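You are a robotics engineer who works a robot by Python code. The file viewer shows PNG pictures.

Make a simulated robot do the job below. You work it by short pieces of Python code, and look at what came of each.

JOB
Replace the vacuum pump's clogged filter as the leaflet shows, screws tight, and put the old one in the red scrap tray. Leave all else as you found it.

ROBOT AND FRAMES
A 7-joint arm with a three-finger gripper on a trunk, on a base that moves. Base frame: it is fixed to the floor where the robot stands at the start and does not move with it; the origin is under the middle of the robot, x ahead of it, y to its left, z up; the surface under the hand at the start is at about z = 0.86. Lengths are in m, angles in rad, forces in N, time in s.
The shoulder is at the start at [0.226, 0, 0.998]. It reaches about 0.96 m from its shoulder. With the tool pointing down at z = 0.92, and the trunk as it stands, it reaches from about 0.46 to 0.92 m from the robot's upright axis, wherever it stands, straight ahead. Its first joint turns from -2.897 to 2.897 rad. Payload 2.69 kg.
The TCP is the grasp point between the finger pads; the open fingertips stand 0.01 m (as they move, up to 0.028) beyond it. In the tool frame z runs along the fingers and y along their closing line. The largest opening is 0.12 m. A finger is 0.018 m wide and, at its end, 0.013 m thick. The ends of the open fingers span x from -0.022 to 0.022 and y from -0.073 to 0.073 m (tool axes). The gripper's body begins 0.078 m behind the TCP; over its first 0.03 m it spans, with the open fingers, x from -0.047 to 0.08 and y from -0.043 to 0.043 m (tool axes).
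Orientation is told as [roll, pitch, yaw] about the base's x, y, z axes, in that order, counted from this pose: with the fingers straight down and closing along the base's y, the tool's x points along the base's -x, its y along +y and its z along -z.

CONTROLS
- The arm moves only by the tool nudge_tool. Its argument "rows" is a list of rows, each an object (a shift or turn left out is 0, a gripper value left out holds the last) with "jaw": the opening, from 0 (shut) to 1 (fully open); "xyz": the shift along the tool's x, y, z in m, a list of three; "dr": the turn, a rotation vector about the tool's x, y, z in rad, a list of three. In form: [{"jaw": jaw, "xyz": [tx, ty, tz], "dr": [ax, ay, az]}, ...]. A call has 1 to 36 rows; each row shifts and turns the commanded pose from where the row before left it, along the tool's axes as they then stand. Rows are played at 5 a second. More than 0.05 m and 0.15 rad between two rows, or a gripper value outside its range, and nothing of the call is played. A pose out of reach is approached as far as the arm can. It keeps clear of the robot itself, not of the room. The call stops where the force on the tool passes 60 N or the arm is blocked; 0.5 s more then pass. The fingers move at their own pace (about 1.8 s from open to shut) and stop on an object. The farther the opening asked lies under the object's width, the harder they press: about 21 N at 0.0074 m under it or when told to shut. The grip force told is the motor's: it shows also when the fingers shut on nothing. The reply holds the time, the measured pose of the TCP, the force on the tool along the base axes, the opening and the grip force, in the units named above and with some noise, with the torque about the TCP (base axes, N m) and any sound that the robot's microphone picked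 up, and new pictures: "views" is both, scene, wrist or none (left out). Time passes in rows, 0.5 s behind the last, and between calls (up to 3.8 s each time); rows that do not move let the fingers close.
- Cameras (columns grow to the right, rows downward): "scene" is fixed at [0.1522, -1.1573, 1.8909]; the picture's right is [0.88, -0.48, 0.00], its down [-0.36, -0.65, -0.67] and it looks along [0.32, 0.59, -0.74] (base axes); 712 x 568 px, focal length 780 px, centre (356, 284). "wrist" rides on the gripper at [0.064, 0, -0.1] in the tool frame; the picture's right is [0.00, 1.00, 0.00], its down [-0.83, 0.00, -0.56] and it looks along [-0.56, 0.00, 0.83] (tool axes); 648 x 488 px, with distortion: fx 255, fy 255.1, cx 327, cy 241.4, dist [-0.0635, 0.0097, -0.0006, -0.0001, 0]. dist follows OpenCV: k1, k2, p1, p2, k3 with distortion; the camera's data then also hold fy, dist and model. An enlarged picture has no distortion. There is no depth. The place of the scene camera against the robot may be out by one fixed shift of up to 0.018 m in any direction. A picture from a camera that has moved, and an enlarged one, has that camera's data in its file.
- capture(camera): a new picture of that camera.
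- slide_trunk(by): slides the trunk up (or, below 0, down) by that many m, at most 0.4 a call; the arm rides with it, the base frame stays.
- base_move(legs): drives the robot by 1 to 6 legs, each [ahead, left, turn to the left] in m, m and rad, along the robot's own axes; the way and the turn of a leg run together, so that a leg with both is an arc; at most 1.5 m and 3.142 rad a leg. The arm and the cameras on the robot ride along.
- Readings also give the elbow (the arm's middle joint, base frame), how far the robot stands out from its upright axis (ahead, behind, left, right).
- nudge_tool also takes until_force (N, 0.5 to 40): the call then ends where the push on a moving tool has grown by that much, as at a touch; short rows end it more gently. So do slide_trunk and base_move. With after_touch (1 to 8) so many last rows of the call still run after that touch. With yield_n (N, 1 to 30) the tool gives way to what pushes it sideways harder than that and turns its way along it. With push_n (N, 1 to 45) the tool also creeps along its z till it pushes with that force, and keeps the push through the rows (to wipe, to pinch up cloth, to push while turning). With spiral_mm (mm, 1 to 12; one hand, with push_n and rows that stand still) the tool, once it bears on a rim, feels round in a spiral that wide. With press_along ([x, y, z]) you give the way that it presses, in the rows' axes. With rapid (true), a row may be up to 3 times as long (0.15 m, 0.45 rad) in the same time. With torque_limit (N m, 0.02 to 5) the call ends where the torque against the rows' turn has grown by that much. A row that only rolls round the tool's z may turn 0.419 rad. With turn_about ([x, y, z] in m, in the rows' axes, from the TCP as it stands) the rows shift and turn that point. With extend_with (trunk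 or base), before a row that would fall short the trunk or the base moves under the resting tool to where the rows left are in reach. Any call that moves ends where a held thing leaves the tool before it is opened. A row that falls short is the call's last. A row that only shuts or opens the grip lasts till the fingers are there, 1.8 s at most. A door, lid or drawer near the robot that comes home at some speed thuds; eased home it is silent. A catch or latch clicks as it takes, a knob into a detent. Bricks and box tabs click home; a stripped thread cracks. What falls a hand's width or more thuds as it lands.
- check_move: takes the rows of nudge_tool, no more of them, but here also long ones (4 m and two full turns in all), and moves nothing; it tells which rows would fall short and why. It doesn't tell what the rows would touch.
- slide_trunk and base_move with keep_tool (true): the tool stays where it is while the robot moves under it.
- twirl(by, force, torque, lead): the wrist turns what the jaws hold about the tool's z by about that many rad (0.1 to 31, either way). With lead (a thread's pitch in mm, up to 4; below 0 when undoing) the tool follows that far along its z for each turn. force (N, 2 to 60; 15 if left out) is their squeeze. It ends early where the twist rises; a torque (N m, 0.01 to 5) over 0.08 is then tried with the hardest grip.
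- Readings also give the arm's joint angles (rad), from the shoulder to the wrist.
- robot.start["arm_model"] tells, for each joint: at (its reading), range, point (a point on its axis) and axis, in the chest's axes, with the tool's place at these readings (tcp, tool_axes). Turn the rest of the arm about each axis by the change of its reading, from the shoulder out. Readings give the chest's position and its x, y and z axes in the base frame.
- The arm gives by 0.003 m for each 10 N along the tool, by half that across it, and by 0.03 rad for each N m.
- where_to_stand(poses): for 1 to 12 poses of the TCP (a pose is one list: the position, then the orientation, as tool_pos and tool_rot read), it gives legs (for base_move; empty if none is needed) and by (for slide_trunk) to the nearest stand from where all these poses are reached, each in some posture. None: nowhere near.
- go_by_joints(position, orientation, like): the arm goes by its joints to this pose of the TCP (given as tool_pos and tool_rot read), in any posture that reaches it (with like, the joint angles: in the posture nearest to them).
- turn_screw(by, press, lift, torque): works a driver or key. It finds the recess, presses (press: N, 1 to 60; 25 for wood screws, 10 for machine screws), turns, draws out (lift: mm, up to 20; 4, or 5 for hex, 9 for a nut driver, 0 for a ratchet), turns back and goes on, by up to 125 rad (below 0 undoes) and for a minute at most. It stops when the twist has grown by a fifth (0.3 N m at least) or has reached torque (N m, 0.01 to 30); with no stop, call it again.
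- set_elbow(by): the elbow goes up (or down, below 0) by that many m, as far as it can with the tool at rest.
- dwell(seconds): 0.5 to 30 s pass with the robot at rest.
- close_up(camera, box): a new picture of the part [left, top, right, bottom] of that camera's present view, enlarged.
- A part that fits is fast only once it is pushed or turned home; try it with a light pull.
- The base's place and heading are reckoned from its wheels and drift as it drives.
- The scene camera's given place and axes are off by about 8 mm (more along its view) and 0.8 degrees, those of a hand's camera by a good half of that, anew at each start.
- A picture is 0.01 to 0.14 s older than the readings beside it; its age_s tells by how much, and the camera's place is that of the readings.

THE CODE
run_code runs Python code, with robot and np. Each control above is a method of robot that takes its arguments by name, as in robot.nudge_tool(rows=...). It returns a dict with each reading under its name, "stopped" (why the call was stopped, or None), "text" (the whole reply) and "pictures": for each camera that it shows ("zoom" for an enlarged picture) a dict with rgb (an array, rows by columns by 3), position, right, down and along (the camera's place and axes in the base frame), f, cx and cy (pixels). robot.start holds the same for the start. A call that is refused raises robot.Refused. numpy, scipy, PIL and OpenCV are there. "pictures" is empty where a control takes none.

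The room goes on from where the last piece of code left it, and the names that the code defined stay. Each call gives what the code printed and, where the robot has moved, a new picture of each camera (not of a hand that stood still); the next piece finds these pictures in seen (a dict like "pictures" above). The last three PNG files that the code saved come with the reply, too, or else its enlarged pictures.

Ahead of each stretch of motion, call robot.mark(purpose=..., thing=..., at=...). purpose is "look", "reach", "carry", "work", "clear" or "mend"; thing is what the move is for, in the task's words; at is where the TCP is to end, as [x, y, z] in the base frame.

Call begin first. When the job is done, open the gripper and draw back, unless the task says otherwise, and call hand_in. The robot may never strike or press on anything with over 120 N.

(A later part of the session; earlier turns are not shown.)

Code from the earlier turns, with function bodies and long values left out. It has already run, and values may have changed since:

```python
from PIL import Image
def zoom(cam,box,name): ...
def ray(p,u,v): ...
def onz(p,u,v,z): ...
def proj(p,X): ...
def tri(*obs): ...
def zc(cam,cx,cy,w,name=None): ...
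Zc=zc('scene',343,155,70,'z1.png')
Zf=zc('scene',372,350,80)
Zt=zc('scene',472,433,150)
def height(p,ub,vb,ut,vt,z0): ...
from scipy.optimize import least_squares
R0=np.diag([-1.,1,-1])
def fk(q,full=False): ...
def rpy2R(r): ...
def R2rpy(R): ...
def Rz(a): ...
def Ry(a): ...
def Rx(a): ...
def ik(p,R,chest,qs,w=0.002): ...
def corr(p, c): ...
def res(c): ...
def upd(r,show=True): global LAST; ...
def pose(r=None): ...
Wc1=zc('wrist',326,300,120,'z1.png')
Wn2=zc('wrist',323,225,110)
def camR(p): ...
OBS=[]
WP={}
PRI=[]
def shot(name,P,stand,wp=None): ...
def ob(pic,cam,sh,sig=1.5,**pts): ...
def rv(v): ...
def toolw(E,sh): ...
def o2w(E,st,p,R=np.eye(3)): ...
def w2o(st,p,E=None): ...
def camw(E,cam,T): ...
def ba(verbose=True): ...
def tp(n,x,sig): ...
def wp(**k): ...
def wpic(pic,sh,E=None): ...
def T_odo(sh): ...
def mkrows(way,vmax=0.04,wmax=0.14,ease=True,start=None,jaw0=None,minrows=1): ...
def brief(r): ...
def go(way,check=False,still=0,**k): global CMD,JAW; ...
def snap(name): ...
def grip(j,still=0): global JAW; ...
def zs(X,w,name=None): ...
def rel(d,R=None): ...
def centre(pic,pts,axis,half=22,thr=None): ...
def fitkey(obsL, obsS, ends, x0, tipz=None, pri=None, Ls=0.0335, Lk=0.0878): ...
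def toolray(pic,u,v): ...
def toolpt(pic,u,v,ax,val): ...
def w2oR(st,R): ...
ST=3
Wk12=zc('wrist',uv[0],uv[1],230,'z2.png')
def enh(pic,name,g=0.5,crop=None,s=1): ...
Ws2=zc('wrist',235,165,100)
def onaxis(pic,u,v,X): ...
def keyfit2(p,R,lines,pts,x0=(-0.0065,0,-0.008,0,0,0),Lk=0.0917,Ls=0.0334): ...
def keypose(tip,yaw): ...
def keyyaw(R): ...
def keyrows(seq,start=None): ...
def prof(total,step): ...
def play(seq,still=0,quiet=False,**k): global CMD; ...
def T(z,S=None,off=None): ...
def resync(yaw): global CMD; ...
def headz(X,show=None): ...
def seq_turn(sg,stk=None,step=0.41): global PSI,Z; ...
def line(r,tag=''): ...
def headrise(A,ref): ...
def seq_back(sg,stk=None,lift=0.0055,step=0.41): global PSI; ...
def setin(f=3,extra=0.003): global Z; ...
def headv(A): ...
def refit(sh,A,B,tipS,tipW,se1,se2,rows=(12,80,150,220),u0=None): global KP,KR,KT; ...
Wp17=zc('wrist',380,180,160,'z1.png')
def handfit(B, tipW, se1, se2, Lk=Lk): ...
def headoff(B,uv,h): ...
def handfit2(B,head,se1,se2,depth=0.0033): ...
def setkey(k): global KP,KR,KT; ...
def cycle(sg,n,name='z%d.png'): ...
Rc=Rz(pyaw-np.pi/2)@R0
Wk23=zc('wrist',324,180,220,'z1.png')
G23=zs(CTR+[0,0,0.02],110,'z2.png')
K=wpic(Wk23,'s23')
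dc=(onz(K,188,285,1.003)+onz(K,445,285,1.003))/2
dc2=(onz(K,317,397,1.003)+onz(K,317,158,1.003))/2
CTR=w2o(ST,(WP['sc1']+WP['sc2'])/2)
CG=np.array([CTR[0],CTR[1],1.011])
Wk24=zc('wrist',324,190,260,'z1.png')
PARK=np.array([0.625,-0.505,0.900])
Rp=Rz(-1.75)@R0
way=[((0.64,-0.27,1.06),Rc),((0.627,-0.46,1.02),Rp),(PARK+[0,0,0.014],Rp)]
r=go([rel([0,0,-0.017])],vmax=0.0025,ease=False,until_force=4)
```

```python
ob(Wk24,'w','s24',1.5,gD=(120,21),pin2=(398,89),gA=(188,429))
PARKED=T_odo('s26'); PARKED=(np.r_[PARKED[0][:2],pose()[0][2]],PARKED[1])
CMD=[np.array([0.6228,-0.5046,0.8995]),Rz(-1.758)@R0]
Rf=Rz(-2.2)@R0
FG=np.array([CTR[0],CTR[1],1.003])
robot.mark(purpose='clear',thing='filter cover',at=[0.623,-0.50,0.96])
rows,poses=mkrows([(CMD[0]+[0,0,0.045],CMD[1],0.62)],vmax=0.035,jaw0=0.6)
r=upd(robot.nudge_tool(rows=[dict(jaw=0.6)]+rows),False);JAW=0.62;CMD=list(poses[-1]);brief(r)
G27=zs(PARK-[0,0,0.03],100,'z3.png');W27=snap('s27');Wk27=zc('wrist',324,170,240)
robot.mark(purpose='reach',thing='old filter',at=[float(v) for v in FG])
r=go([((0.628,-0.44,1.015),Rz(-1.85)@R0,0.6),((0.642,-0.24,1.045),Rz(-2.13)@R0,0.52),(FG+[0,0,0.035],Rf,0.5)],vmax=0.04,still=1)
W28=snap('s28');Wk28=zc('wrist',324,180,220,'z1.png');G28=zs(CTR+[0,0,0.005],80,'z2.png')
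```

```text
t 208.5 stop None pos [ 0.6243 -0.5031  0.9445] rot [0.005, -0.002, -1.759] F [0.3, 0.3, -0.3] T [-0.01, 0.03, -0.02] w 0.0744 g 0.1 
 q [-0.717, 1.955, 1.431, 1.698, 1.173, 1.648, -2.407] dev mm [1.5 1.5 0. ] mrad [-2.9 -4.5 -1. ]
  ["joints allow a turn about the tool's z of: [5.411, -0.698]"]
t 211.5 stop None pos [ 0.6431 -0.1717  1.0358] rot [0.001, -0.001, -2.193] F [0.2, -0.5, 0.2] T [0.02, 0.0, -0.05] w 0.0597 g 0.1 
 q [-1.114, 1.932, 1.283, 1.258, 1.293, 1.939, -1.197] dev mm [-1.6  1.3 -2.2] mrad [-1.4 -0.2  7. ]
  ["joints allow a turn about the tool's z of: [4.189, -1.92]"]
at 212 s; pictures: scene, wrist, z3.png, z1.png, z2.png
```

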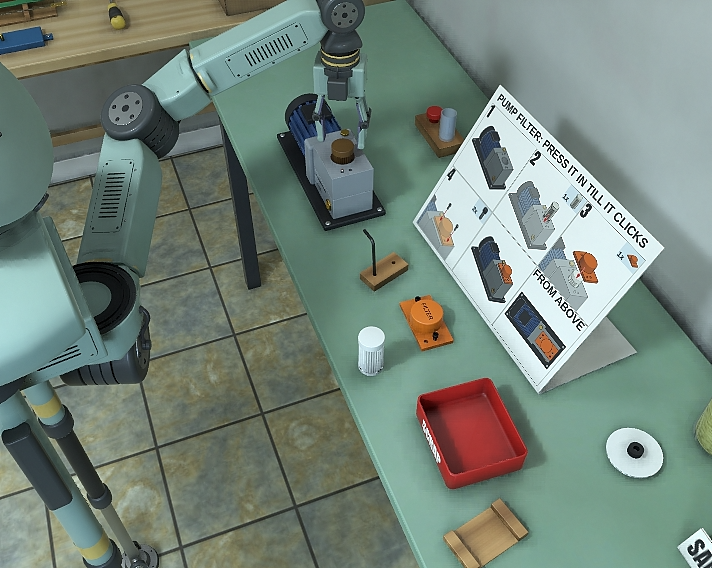

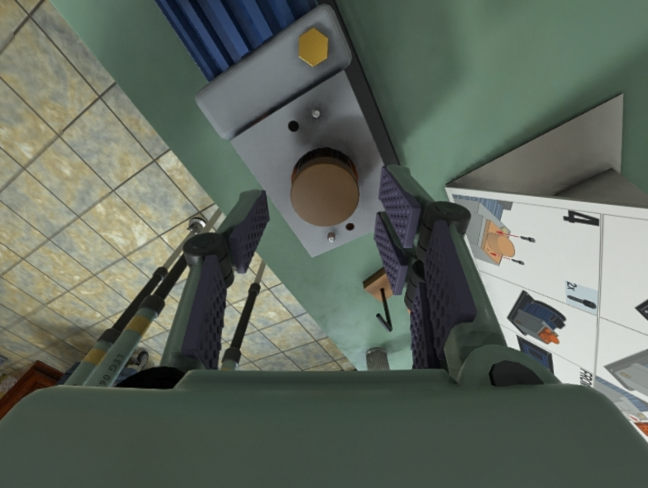

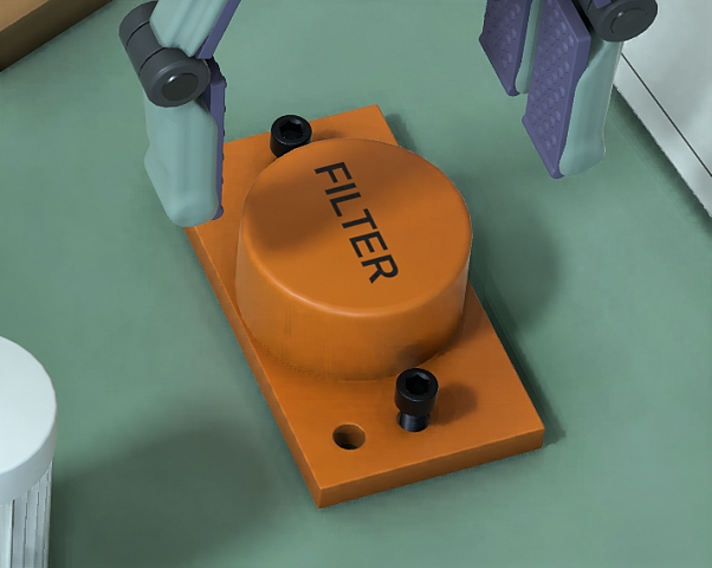

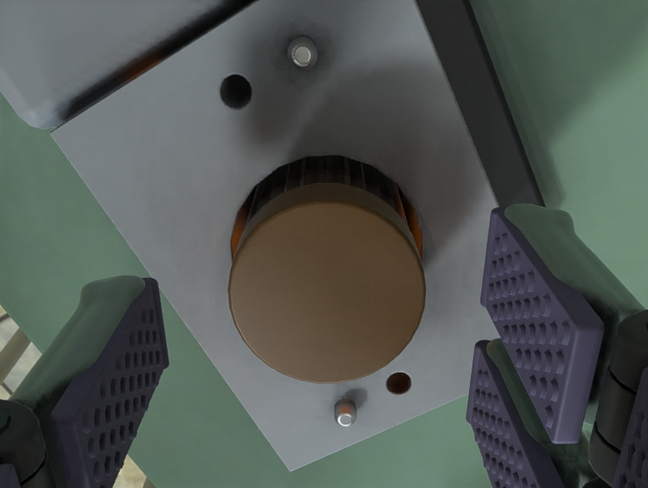

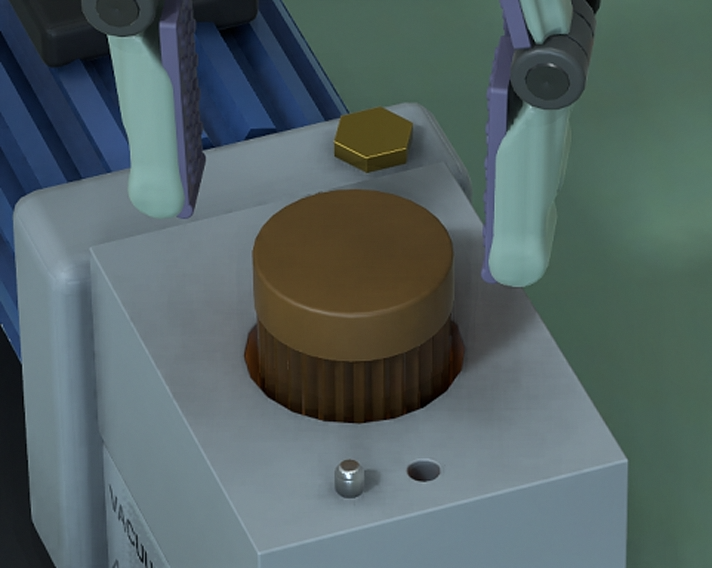

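```python
wp(th1=(0.64,-0.213,0.971),th2=(0.65,-0.134,0.971),oldtop=(0.645,-0.173,0.997))
ob(Wk28,'w','s28',1.5,th1=(399,383),th2=(236,91),pin1=(345,419),pin2=(302,55),gA=(291,471),gD=(51,133))
ob(G28,'s',None,1.5,th1=(424,470),pin1=(349,466),gA=(259,553),gB=(627,461),gD=(90,249))
ob(Wk28,'w','s28',3,oldtop=(327,292));ob(G28,'s',None,2,oldtop=(353,253))
PRI.append(lambda E:[(E['w']['th1'][2]-E['w']['th2'][2])/0.0002,(E['w']['th1'][2]-E['w']['gA'][2])/0.0003])
ba()
for n in('th1','th2','oldtop','sc1','sc2'):print(n,w2o(ST,WP[n]))
Gs=wpic(G28,None);zt=WP['oldtop'][2]
print('cap dia',np.linalg.norm(onz(Gs,253,255,zt)-onz(Gs,453,255,zt)),'bore',np.linalg.norm(onz(Gs,245,355,.9715)-onz(Gs,465,355,.9715)),'cap low edge',onaxis(Gs,353,361-66,WP['oldtop']),'thread hole',np.linalg.norm(onz(Gs,407,470,.9715)-onz(Gs,441,470,.9715)))
Fs=wpic(Zf,None);Image.fromarray(Zf['rgb']).save('z1.png');Image.fromarray(Wn2['rgb']).save('z2.png')
```

```text
rms 0.28 0.45 sc [-0.0096  0.0017 -0.0009 -0.0227 -0.0041 -0.0052] wm [-0.0046 -0.      0.0006 -0.003   0.0021  0.0002] st {1: array([ 0.0008, -0.0008,  0.0021]), 2: array([-0.0002, -0.0015,  0.0002]), 3: array([ 0.0011, -0.0006,  0.0049])}
bad []
th1 [ 0.6395 -0.2124  0.9715]
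th2 [ 0.6499 -0.1333  0.9715]
oldtop [ 0.6454 -0.172   0.9962]
sc1 [ 0.6395 -0.2123  0.985 ]
sc2 [ 0.6499 -0.1335  0.985 ]
cap dia 0.04055379093329469 bore 0.045165809782306436 cap low edge (np.float64(0.9853384761494097), array([-0.0001,  0.0001])) thread hole 0.006863690030544774
at 212 s; pictures: z1.png, z2.png
```

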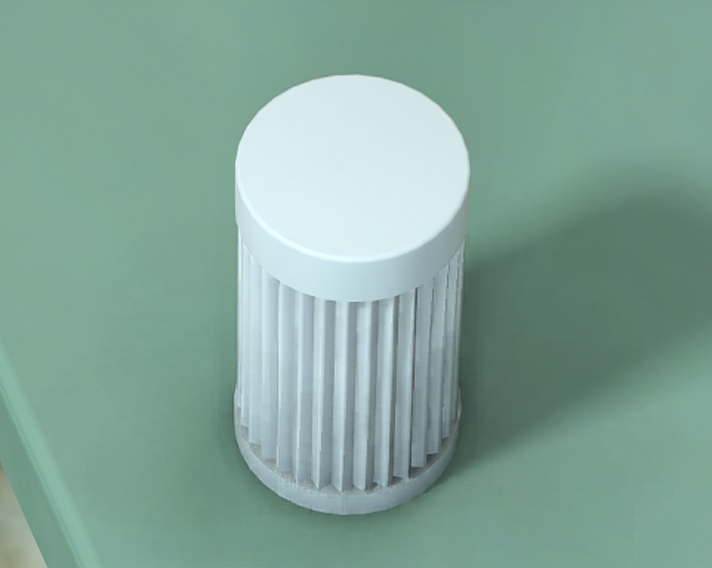

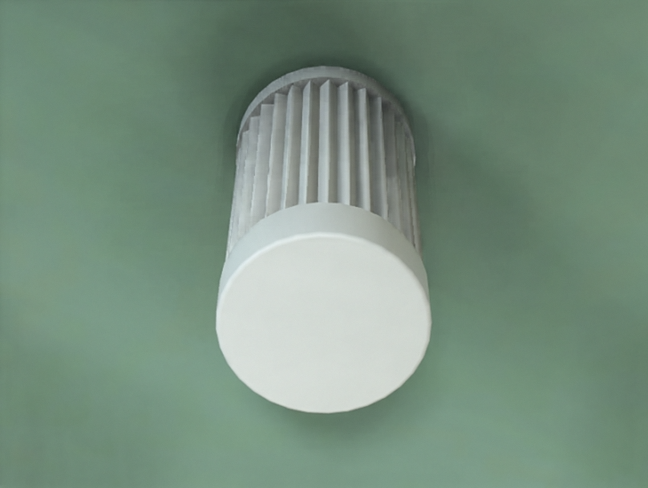

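```python
CTR=w2o(ST,(WP['th1']+WP['th2'])/2)
CMD=list(T_odo('s28')); FG=np.array([CTR[0],CTR[1]+0.0003,1.0035])
r=go([(FG,Rf,0.45)],vmax=0.02)
r=grip(0.15)
W29=snap('s29');Wk29=zc('wrist',324,200,220,'z1.png')
robot.mark(purpose='work',thing='old filter',at=[float(v) for v in FG+[0,0,0.065]])
r=go([rel([0,0,0.02])],vmax=0.004,ease=False,until_force=35)
G29=zs(CTR+[0,0,0.015],80,'z2.png')
```

```text
t 212.5 stop None pos [ 0.6443 -0.1723  1.0048] rot [-0.002, -0.001, -2.203] F [0.4, 0.1, 0.0] T [0.03, -0.04, -0.03] w 0.0541 g 0.0 
 q [-1.136, 1.888, 1.306, 1.328, 1.312, 1.892, -1.215] dev mm [-0.4  0.3  1.3] mrad [ 0.4  2.2 -3. ]
  ["joints allow a turn about the tool's z of: [4.189, -1.92]"]
t 213.3 stop None pos [ 0.6445 -0.1724  1.0048] rot [-0.002, 0.002, -2.203] F [-0.7, 0.0, -0.2] T [0.0, -0.02, 0.04] w 0.0399 g 20.8 
 q [-1.136, 1.887, 1.306, 1.328, 1.312, 1.892, -1.216] dev mm [-0.2  0.2  1.3] mrad [ 2.8  0.4 -3. ]
  ['mean force: [-0.28, -0.08, 0.02]', "joints allow a turn about the tool's z of: [4.189, -1.92]"]
t 214.9 stop None pos [ 0.6446 -0.1734  1.0245] rot [-0.002, 0.002, -2.204] F [0.0, -0.3, 0.0] T [-0.01, 0.01, 0.01] w 0.0399 g 21.1 
 q [-1.119, 1.918, 1.293, 1.283, 1.299, 1.92, -1.201] dev mm [-0.1 -0.8  1. ] mrad [ 2.8  0.4 -4. ]
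  ["joints allow a turn about the tool's z of: [4.189, -1.92]", 'heard: pop']
at 215 s; pictures: scene, wrist, z1.png, z2.png
```

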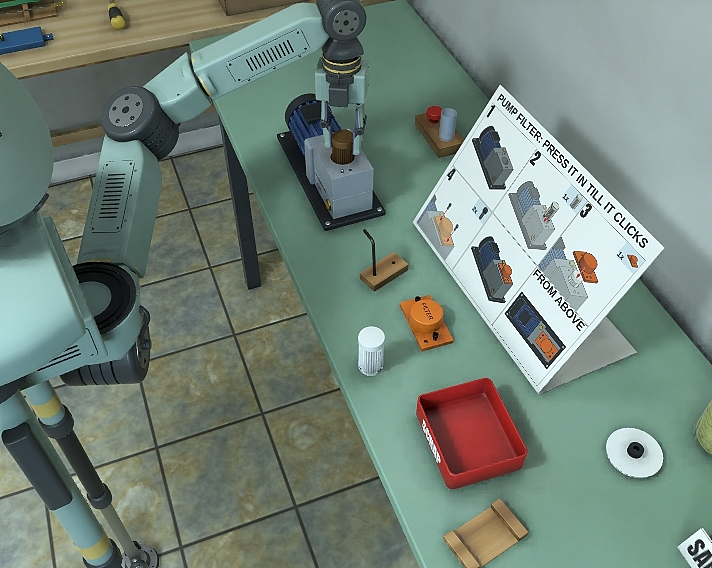

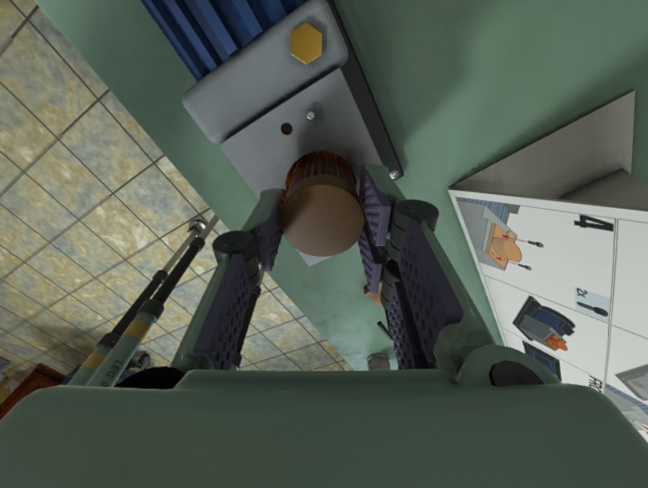

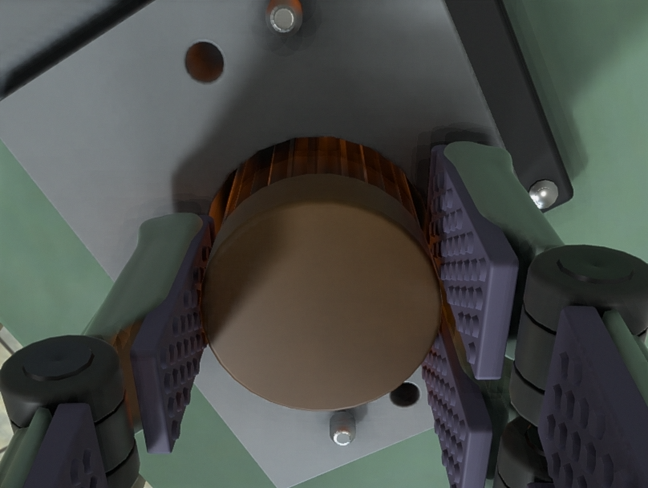

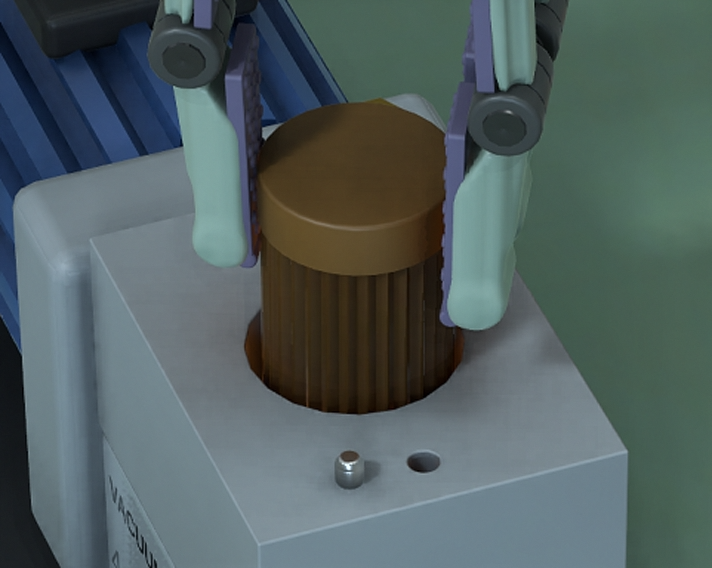

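```python
wp(newtop=(0.503,-0.537,0.935)); ob(Zf,'s',None,2,newtop=(352.5,168.5)); ob(Wn2,'w','s2',2,newtop=(324,322)); ba(False)
Fs=wpic(Zf,None);print('new top',w2o(ST,WP['newtop']),'bottom',onaxis(Fs,348,422,WP['newtop']))
Image.fromarray(Zt['rgb']).save('z1.png')
```

```text
new top [ 0.5009 -0.533   0.9339] bottom (np.float64(0.8591138811708494), array([ 0.0005, -0.0003]))
at 215 s; pictures: z1.png
```

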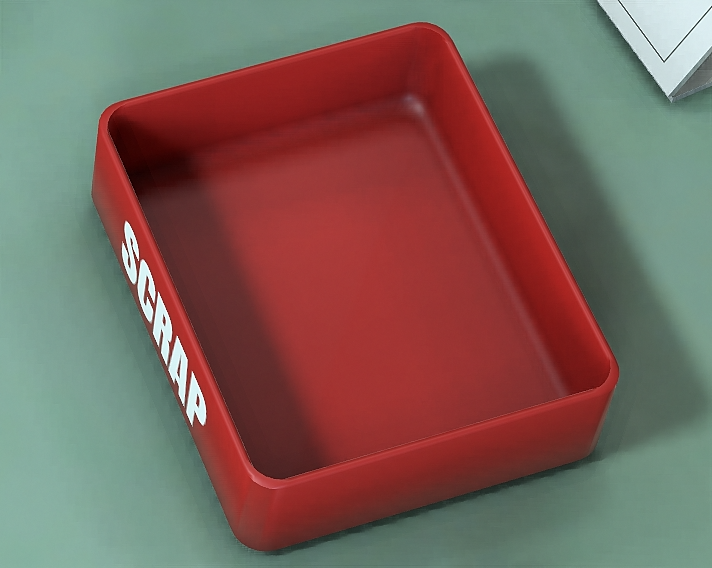

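```python
Ts=wpic(Zt,None); print(height(Ts,262,551,268,490,0.860))
rim=[w2o(ST,onz(Ts,*u,0.903)) for u in[(106,110),(432,24),(617,385),(266,488)]];TR=np.mean(rim,0);print(np.array(rim),TR)
Rt_=Rz(-2.3)@R0
TP_=np.array([TR[0],TR[1],0.946])
way=[(CMD[0]*[1,1,0]+[0,0,1.072],Rf),((0.635,-0.25,1.078),Rf),((0.60,-0.47,1.065),Rz(-2.25)@R0),((TR[0]+0.003,TR[1]+0.02,1.015),Rt_),(TP_+[0,0,0.008],Rt_)]
go(way,check=True,vmax=0.04)
robot.mark(purpose='carry',thing='old filter',at=[float(v) for v in TP_])
r=go([way[0]],vmax=0.02,ease=False,until_force=10)
if not r['stopped']:
    r=go(way[1:],vmax=0.042)
    r=go([rel([0,0,-0.014])],vmax=0.003,ease=False,until_force=3)
G30=zs(TP_-[0,0,0.05],160,'z1.png')
```

```text
(np.float64(0.03760046281513807), array([ 0.4987, -0.7771,  0.86  ]))
[[ 0.5205 -0.643   0.903 ]
 [ 0.6295 -0.6657  0.903 ]
 [ 0.6025 -0.7985  0.903 ]
 [ 0.4923 -0.7762  0.903 ]] [ 0.5612 -0.7209  0.903 ]
18 rows every row is in reach
t 217.4 stop None pos [ 0.6447 -0.1745  1.0737] rot [-0.002, 0.002, -2.204] F [-0.6, -0.5, 0.4] T [0.01, 0.0, 0.02] w 0.0399 g 20.8 
 q [-1.073, 1.99, 1.274, 1.162, 1.274, 1.99, -1.155] dev mm [-0.  -1.9  1.7] mrad [ 2.8  0.4 -4. ]
  ["joints allow a turn about the tool's z of: [4.014, -1.92]"]
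t 221.2 stop None pos [ 0.5577 -0.7202  0.9533] rot [0.003, 0.0, -2.304] F [-0.3, -0.7, -1.8] T [0.01, 0.0, -0.01] w 0.0399 g 20.9 
 q [-0.202, 1.941, 1.438, 1.569, 1.201, 1.693, -2.251] dev mm [-3.5  0.7 -0.7] mrad [-2.  -2.2 -4. ]
  ["joints allow a turn about the tool's z of: [5.236, -0.873]"]
t 222.7 stop stopped in row 5: the force on the tool changed by as much as was asked; the commanded pose now lies on the row's line, as far along as the tool got pos [ 0.5588 -0.7221  0.9456] rot [0.003, 0.001, -2.303] F [-0.9, 0.1, 0.1] T [0.0, 0.01, 0.0] w 0.0399 g 21.2 
 q [-0.204, 1.932, 1.447, 1.58, 1.208, 1.682, -2.255] dev mm [0. 0. 0.] mrad [0. 0. 0.]
  ["joints allow a turn about the tool's z of: [5.236, -0.873]", "stopped in row 5: the force on the tool changed by as much as was asked; the commanded pose now lies on the row's line, as far along as the tool got"]
at 223 s; pictures: scene, wrist, z1.png
```

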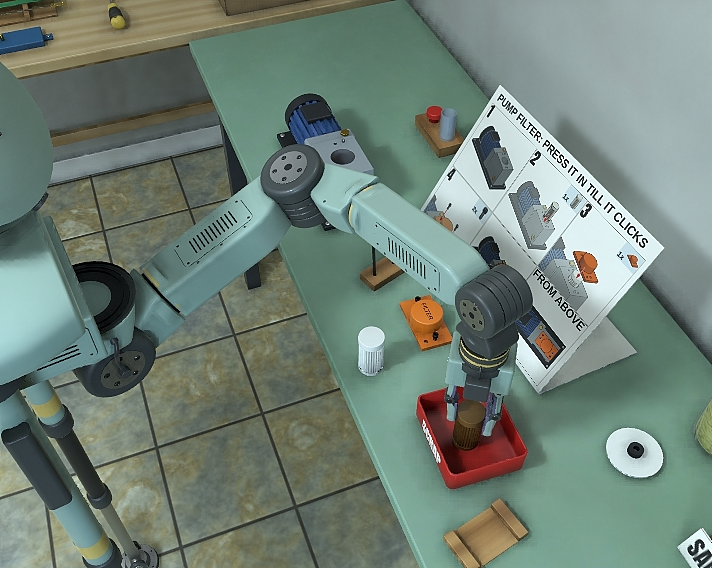

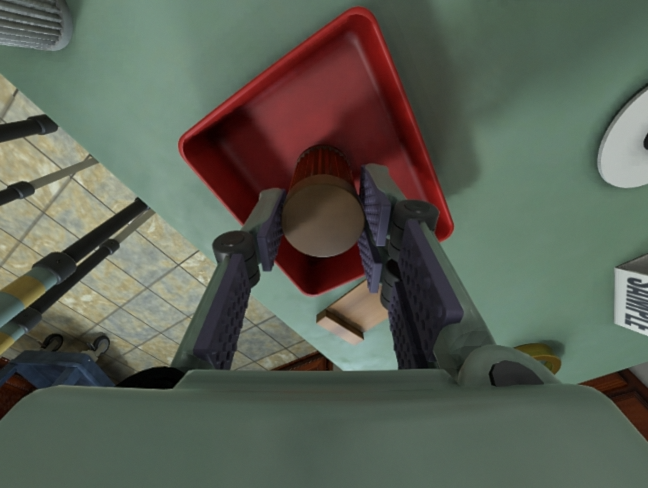

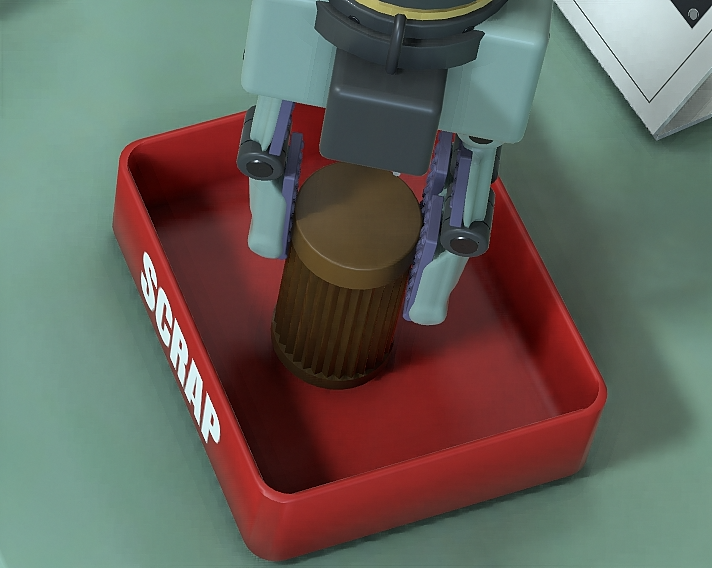

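```python
Gb=zs(CTR,70,'z3.png')
NF=w2o(ST,WP['newtop']); NG=NF+[0,0,0.0095]
robot.mark(purpose='clear',thing='old filter',at=[float(v) for v in CMD[0]+[0,0,0.04]])
rows,poses=mkrows([(CMD[0]+[0,0,0.035],CMD[1],0.5)],vmax=0.035,jaw0=0.48)
r=upd(robot.nudge_tool(rows=[dict(jaw=0.48)]+rows),False);JAW=0.5;CMD=list(poses[-1]);brief(r)
robot.mark(purpose='reach',thing='new filter',at=[float(v) for v in NG])
r=go([((0.53,-0.63,0.995),Rz(-2.25)@R0,0.52),(NG+[0,0,0.035],Rf,0.52)],vmax=0.04,still=1)
W31=snap('s31');Wk31=zc('wrist',324,180,200,'z1.png');G31=zs(NF,100,'z2.png')
```

```text
t 224.5 stop None pos [ 0.5591 -0.722   0.9803] rot [0.002, 0.001, -2.303] F [0.1, 0.5, 0.6] T [0.02, 0.02, 0.0] w 0.0596 g 0.1 
 q [-0.19, 1.977, 1.415, 1.52, 1.169, 1.731, -2.234] dev mm [ 0.3  0.1 -0.3] mrad [0.7 0.7 0. ]
  ["joints allow a turn about the tool's z of: [5.236, -0.873]"]
t 226.3 stop None pos [ 0.499  -0.5314  0.9786] rot [0.004, -0.002, -2.206] F [0.6, -0.2, 0.1] T [-0.03, 0.03, -0.01] w 0.0625 g 0.0 
 q [-0.785, 1.922, 1.171, 2.025, 1.075, 1.745, -2.29] dev mm [-1.9  1.6  0.2] mrad [-4. -2. -6.]
  ["joints allow a turn about the tool's z of: [5.411, -0.698]"]
at 226 s; pictures: scene, wrist, z3.png, z1.png, z2.png
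```

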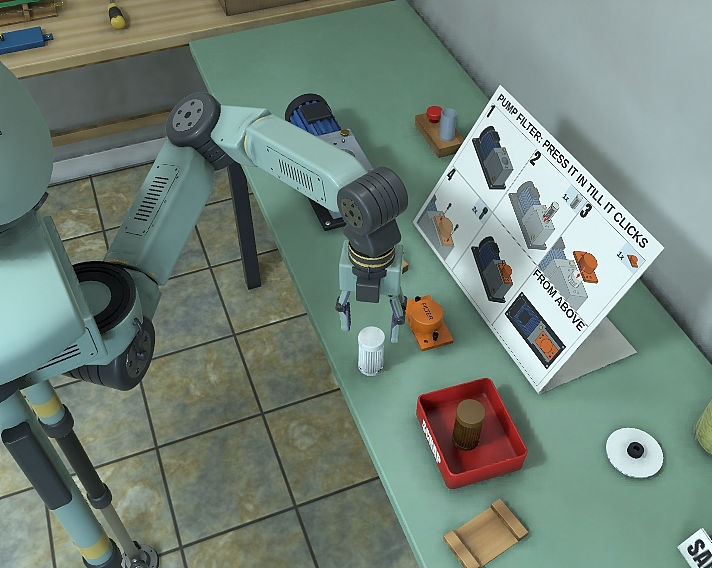

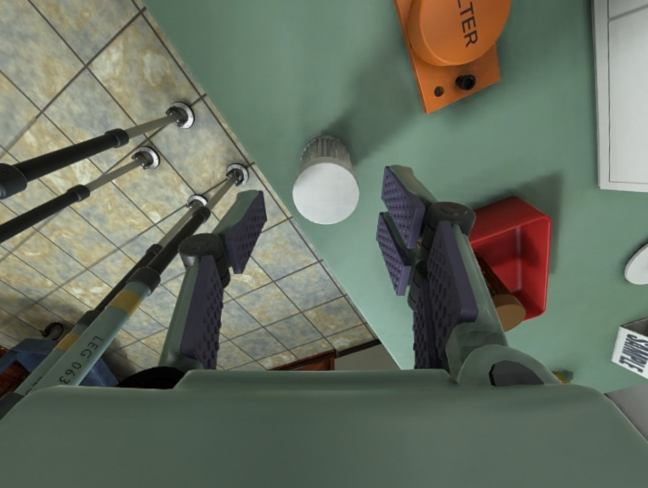

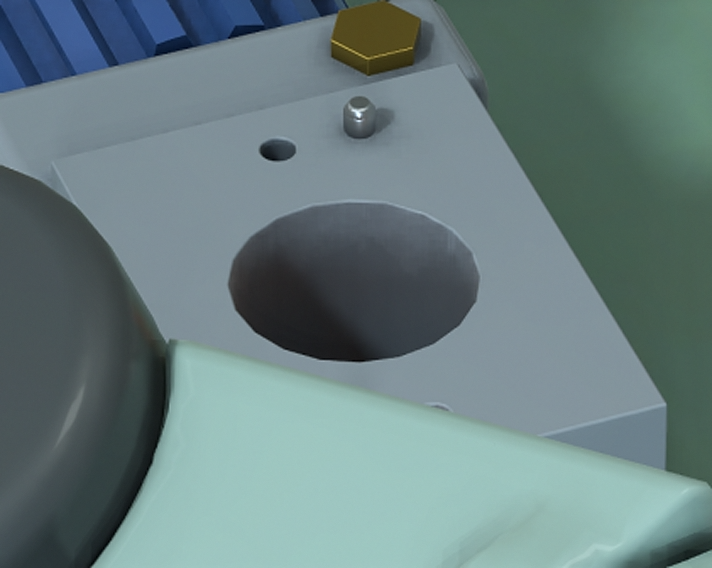

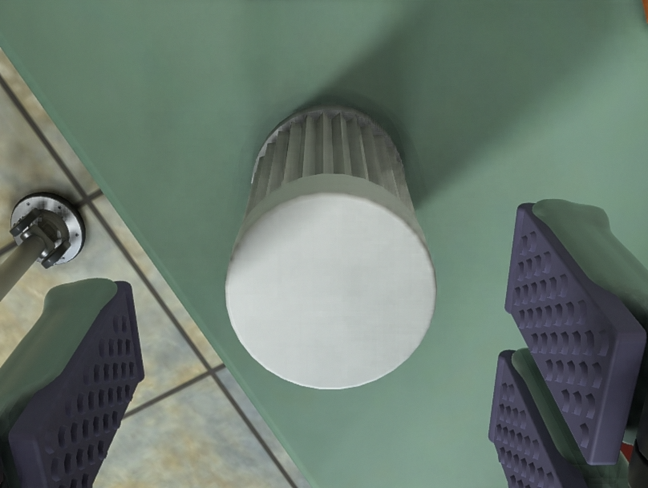

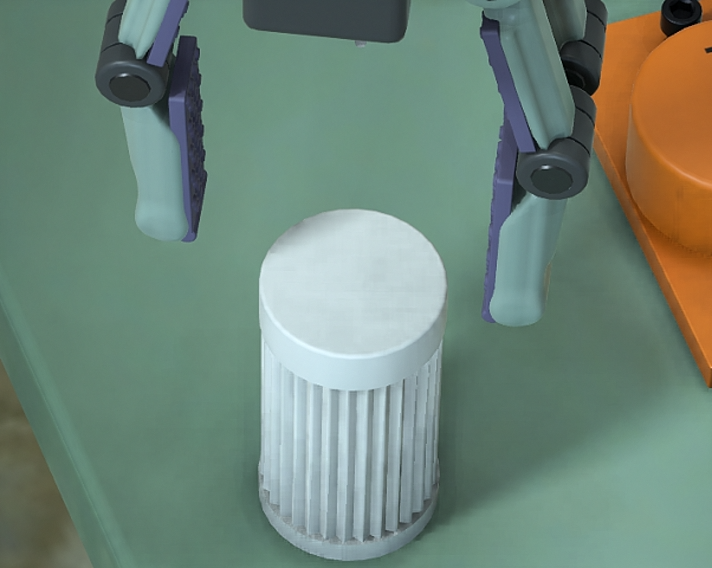

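```python
def circ_tool(pic,pts,z=None,rad=0.02):
    def f(x):
        zz=x[2] if z is None else z
        return [np.linalg.norm(toolpt(pic,u,v,2,zz)[:2]-x[:2])-(rad if z is None else x[2]) for u,v in pts]
    return least_squares(f,[0,0,0.04 if z is None else rad],x_scale=.001).x
p,R=T_odo('s31'); zz=p[2]-0.9345
c=circ_tool(Wk31,[(226,288),(436,288),(331,388),(331,192)],zz);print(c,zz,circ_tool(Wk31,[(226,288),(436,288),(331,388),(331,192)]))
NFm=p+R@[c[0],c[1],zz];print(NFm,NF)
CMD=[p,R]; NG=np.array([NFm[0],NFm[1],0.9435])
r=go([(NG,Rf,0.45)],vmax=0.02)
r=grip(0.15)
W32=snap('s32');Wk32=zc('wrist',324,200,220,'z1.png');G32=zs(NF-[0,0,0.02],100,'z2.png')
```

```text
[-0.0019  0.0022  0.0202] 0.044723752530550165 [-0.0013  0.0022  0.0434]
[ 0.5006 -0.5341  0.9345] [ 0.5009 -0.533   0.9339]
t 227.3 stop None pos [ 0.5014 -0.5348  0.9436] rot [-0.009, 0.005, -2.201] F [0.2, -0.8, 0.5] T [-0.03, -0.02, -0.02] w 0.0537 g 0.1 
 q [-0.775, 1.895, 1.246, 2.068, 1.126, 1.695, -2.314] dev mm [ 0.8 -0.7  0.1] mrad [ 9.3  4.3 -1. ]
  ["joints allow a turn about the tool's z of: [5.411, -0.698]"]
t 228.3 stop None pos [ 0.5014 -0.5349  0.9436] rot [-0.009, 0.005, -2.201] F [0.6, -0.8, 0.6] T [-0.01, -0.01, 0.0] w 0.0401 g 20.9 
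 q [-0.775, 1.895, 1.244, 2.068, 1.126, 1.695, -2.314] dev mm [ 0.8 -0.8  0.1] mrad [ 9.3  4.3 -1. ]
  ['mean force: [-0.14, -0.03, -0.15]', "joints allow a turn about the tool's z of: [5.411, -0.698]"]
at 228 s; pictures: scene, wrist, z1.png, z2.png
```

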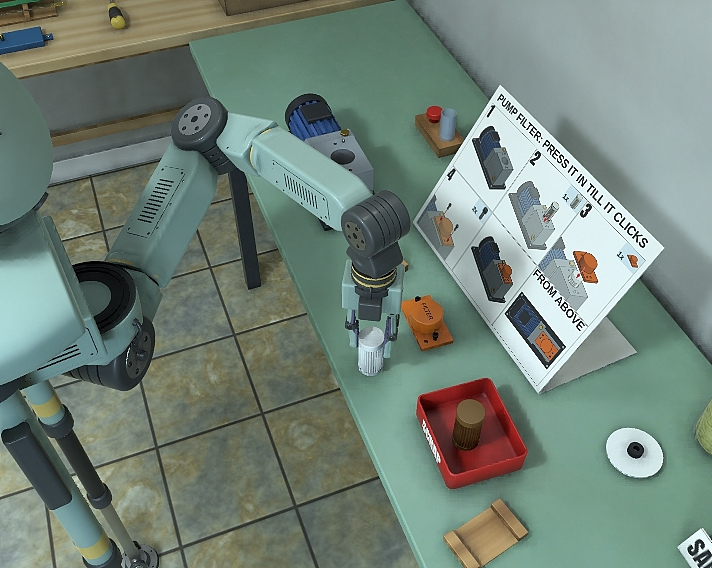

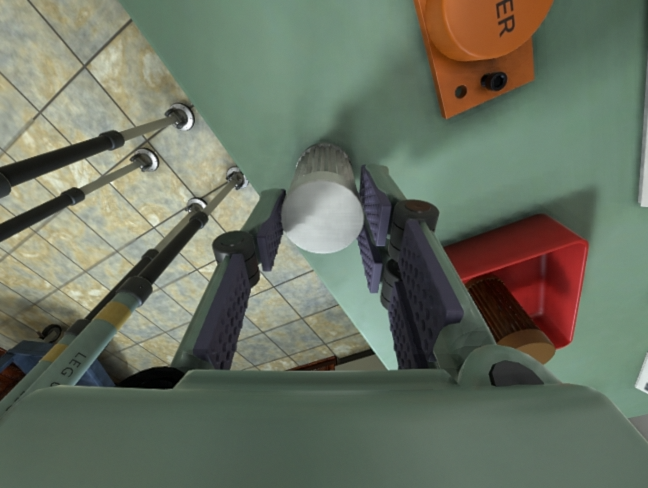

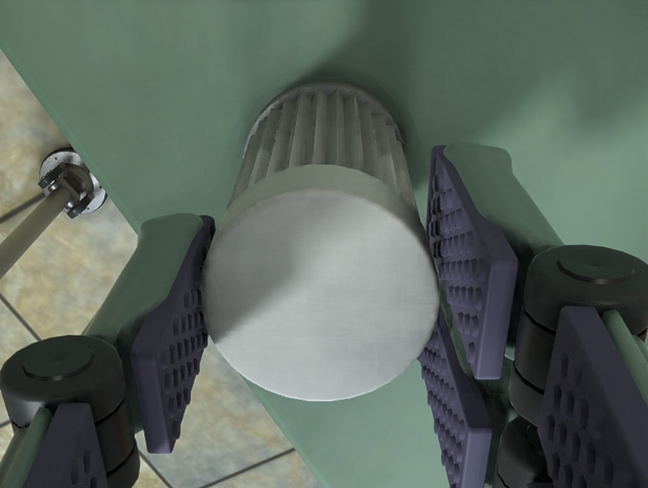

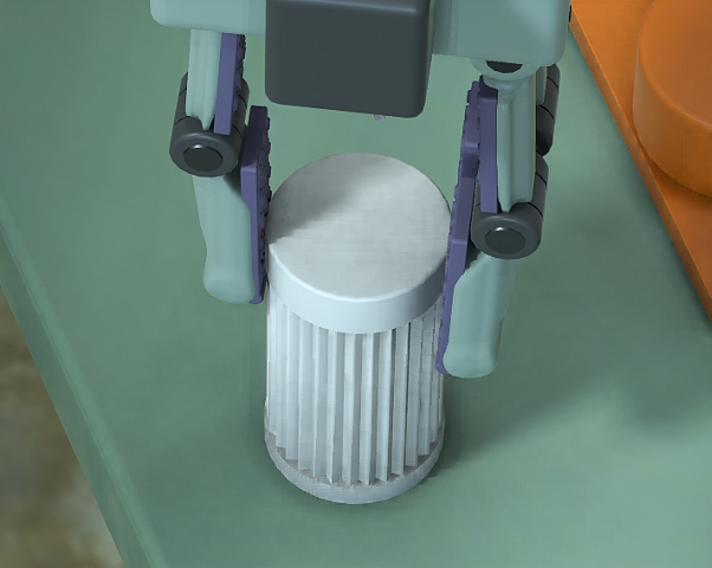

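```python
c=circ_tool(Wk32,[(205,296),(440,296),(322,400),(322,189)],0.009);print(c)
FT=np.array([c[0],c[1],0.009])
CMD=list(T_odo('s32'))
pre=np.array([CTR[0],CTR[1],1.066])-Rf@(FT*[1,1,0])
way=[(CMD[0]+[0.002,0.005,0.05],CMD[1]),((0.55,-0.40,1.07),Rf),((0.63,-0.21,1.078),Rf),(pre,Rf)]
robot.mark(purpose='carry',thing='new filter',at=[float(CTR[0]),float(CTR[1]),1.005])
r=go(way,vmax=0.04,still=1)
W33=snap('s33');Wk33=zc('wrist',324,180,200,'z1.png');G33=zs(CTR+[0,0,0.02],90,'z2.png')
```

```text
[0.0008 0.0008 0.02  ]
t 231.3 stop None pos [ 0.6449 -0.1733  1.0652] rot [0.002, -0.005, -2.2] F [0.6, -0.1, -0.4] T [0.02, 0.04, -0.02] w 0.0401 g 21.1 
 q [-1.072, 1.953, 1.244, 1.178, 1.309, 2.004, -1.168] dev mm [ 1.3 -0.2 -0.8] mrad [-5.2  1.3  0. ]
  ["joints allow a turn about the tool's z of: [4.189, -1.92]"]
at 231 s; pictures: scene, wrist, z1.png, z2.png
```

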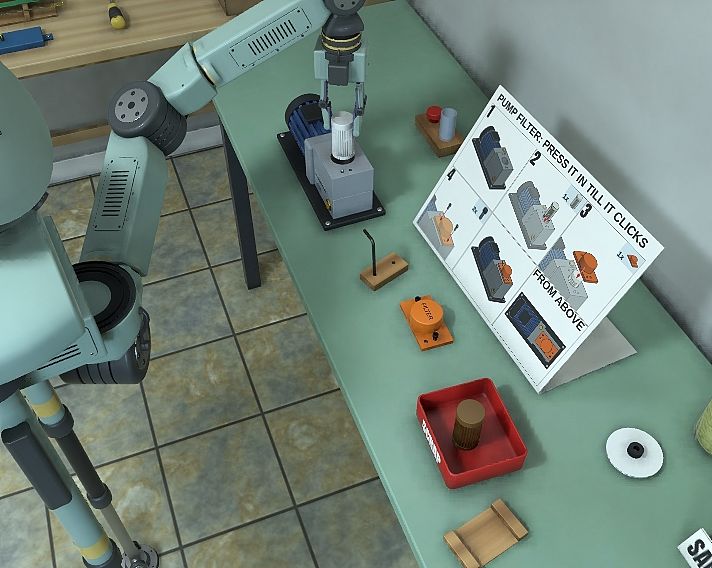

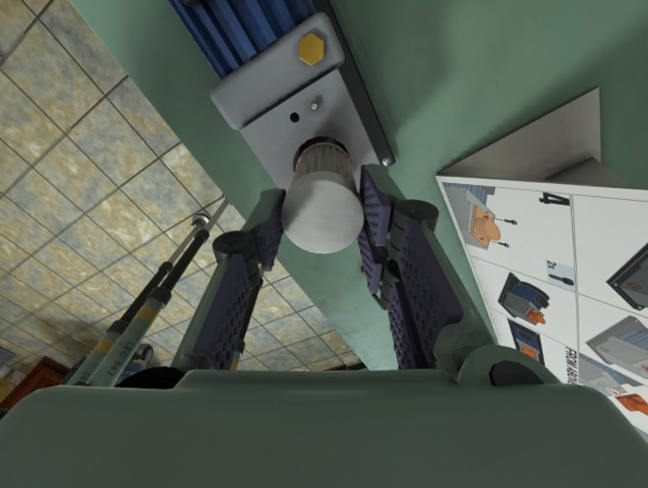

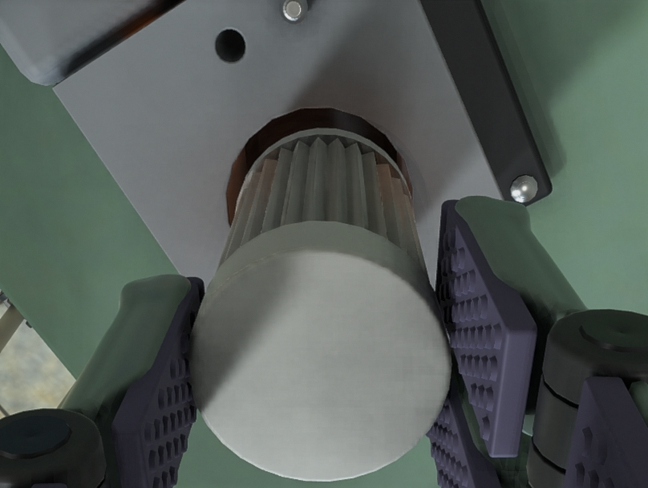

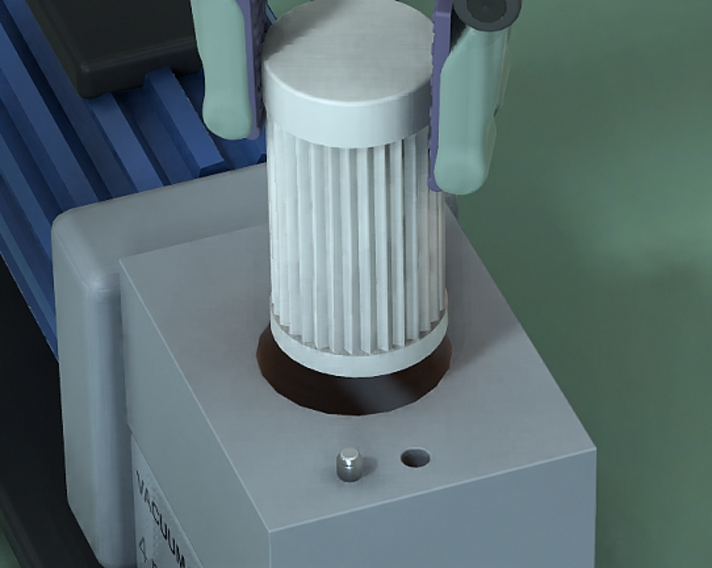

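```python
d=np.array([-0.00097,0.00053,0])
r=go([rel(d+[0,0,-0.006]),rel(d+[0,0,-0.064])],vmax=0.005,ease=False,until_force=4)
G34=zs(CTR+[0,0,0.005],80,'z2.png')
```

```text
t 234.4 stop stopped in row 13: the force on the tool changed by as much as was asked; the commanded pose now lies on the row's line, as far along as the tool got pos [ 0.6439 -0.1714  1.0122] rot [0.002, -0.004, -2.2] F [0.4, -0.3, -3.1] T [-0.03, -0.03, -0.04] w 0.0401 g 21.5 
 q [-1.136, 1.915, 1.323, 1.312, 1.283, 1.888, -1.204] dev mm [0. 0. 0.] mrad [0. 0. 0.]
  ["joints allow a turn about the tool's z of: [4.189, -1.92]", "stopped in row 13: the force on the tool changed by as much as was asked; the commanded pose now lies on the row's line, as far along as the tool got"]
at 234 s; pictures: scene, wrist, z2.png
```

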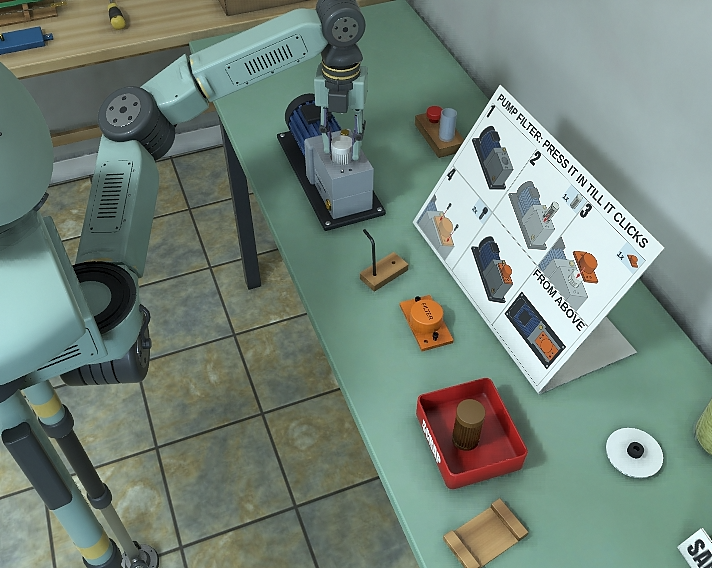

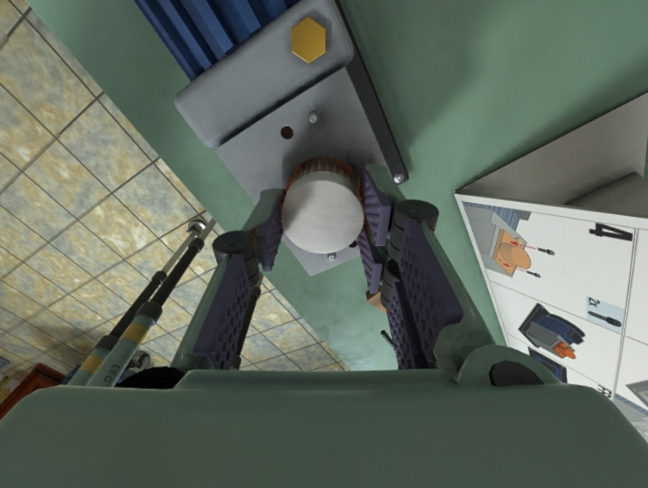

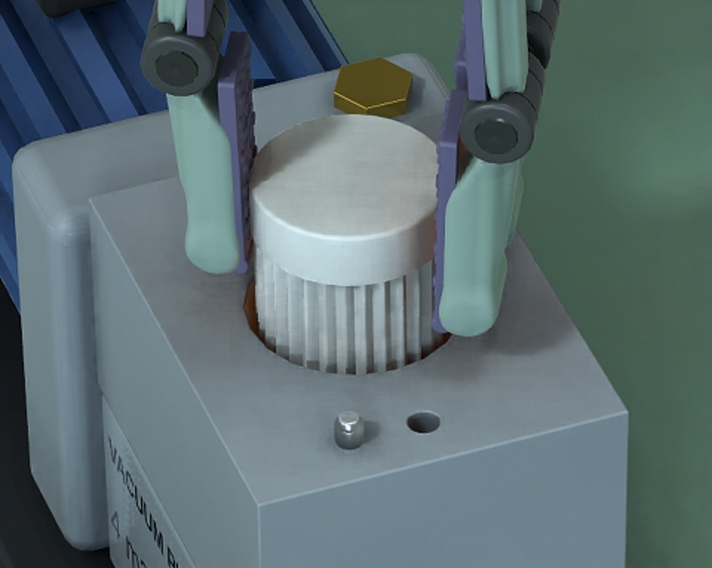

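```python
robot.mark(purpose='work',thing='new filter',at=[float(CTR[0]),float(CTR[1]),1.005])
r=go([rel([0,0,-0.016])],vmax=0.002,ease=False,until_force=28)
G35=zs(CTR+[0,0,0.005],80,'z2.png');Wk35=zc('wrist',324,200,220,'z1.png')
print(proj(wpic(G35,None),WP['oldtop']))
```

```text
t 236.2 stop None pos [ 0.643  -0.1737  1.0064] rot [0.002, 0.005, -2.2] F [2.1, 0.6, 16.1] T [0.18, -0.04, 0.03] w 0.0401 g 20.5 
 q [-1.145, 1.906, 1.326, 1.335, 1.292, 1.871, -1.215] dev mm [-0.9 -2.3 10.2] mrad [ 7.3 -5.3 -0. ]
  ["joints allow a turn about the tool's z of: [4.189, -1.745]", 'heard: snap']
[353.0126 203.7948]
at 236 s; pictures: scene, wrist, z2.png, z1.png
```

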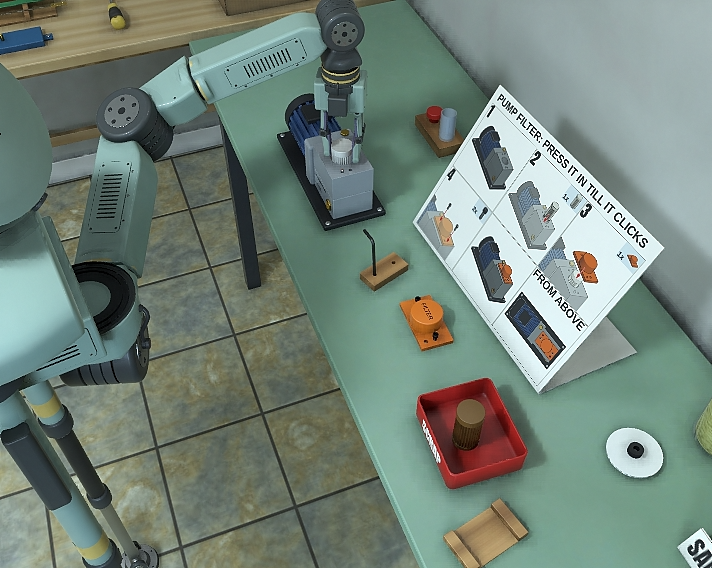

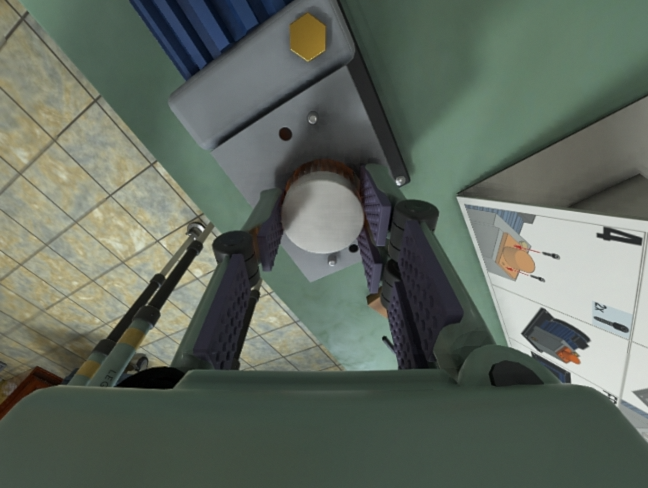

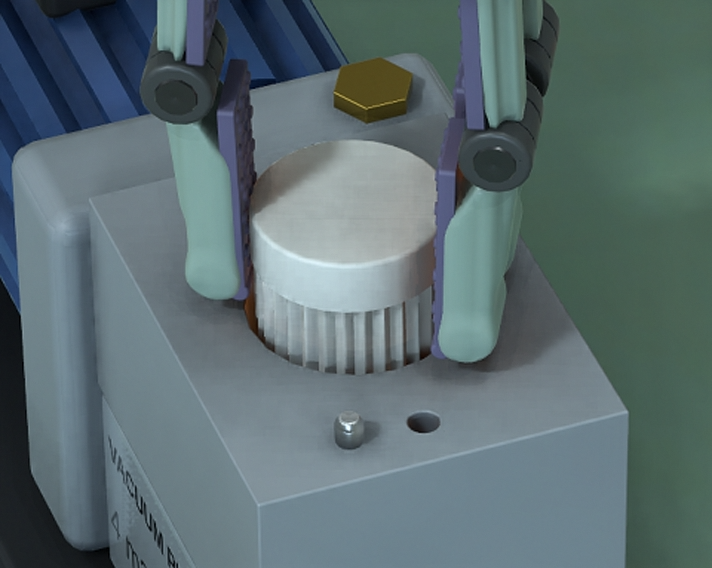

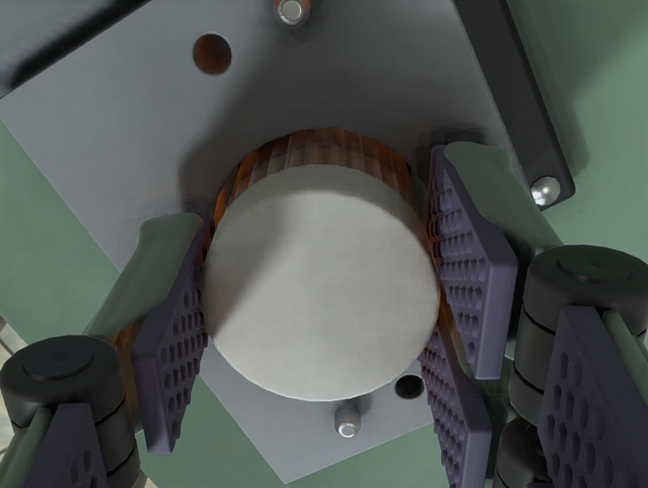

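```python
r=go([rel([0,0,0.006])],vmax=0.003,ease=False,still=2)
for i in range(3):
    f=r['wrist_force'][2]
    if f<-3.5: break
    r=go([rel([0,0,min(0.003,(f+5)*0.00032)])],vmax=0.003,ease=False,still=2)
G36=zs(CTR+[0,0,0.005],80,'z2.png')
```

```text
t 237.1 stop None pos [ 0.6435 -0.1734  1.0064] rot [-0.001, 0.0, -2.199] F [0.0, -0.5, 3.7] T [0.1, 0.02, 0.03] w 0.0401 g 20.8 
 q [-1.141, 1.908, 1.328, 1.326, 1.288, 1.878, -1.21] dev mm [-0.4 -2.   4.2] mrad [5.  0.1 1. ]
  ['mean force: [-0.13, 0.06, 3.85]', "joints allow a turn about the tool's z of: [4.189, -1.92]"]
t 237.8 stop None pos [ 0.6439 -0.1732  1.0056] rot [-0.001, -0.001, -2.199] F [0.2, 0.3, 0.6] T [0.05, 0.04, -0.04] w 0.0401 g 21.6 
 q [-1.14, 1.908, 1.328, 1.325, 1.286, 1.878, -1.21] dev mm [ 0.  -1.8  0.6] mrad [4.2 0.7 1. ]
  ['mean force: [0.27, -0.1, -0.4]', "joints allow a turn about the tool's z of: [4.189, -1.92]"]
t 238.5 stop None pos [ 0.6441 -0.173   1.0057] rot [-0.001, -0.006, -2.202] F [-0.4, -0.3, -4.5] T [0.02, 0.05, 0.01] w 0.0401 g 20.7 
 q [-1.14, 1.908, 1.328, 1.323, 1.285, 1.88, -1.21] dev mm [ 0.2 -1.6 -1.1] mrad [ 0.2  3.6 -2. ]
  ['mean force: [-0.04, -0.01, -4.4]', "joints allow a turn about the tool's z of: [4.189, -1.92]"]
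at 239 s; pictures: scene, wrist, z2.png
```

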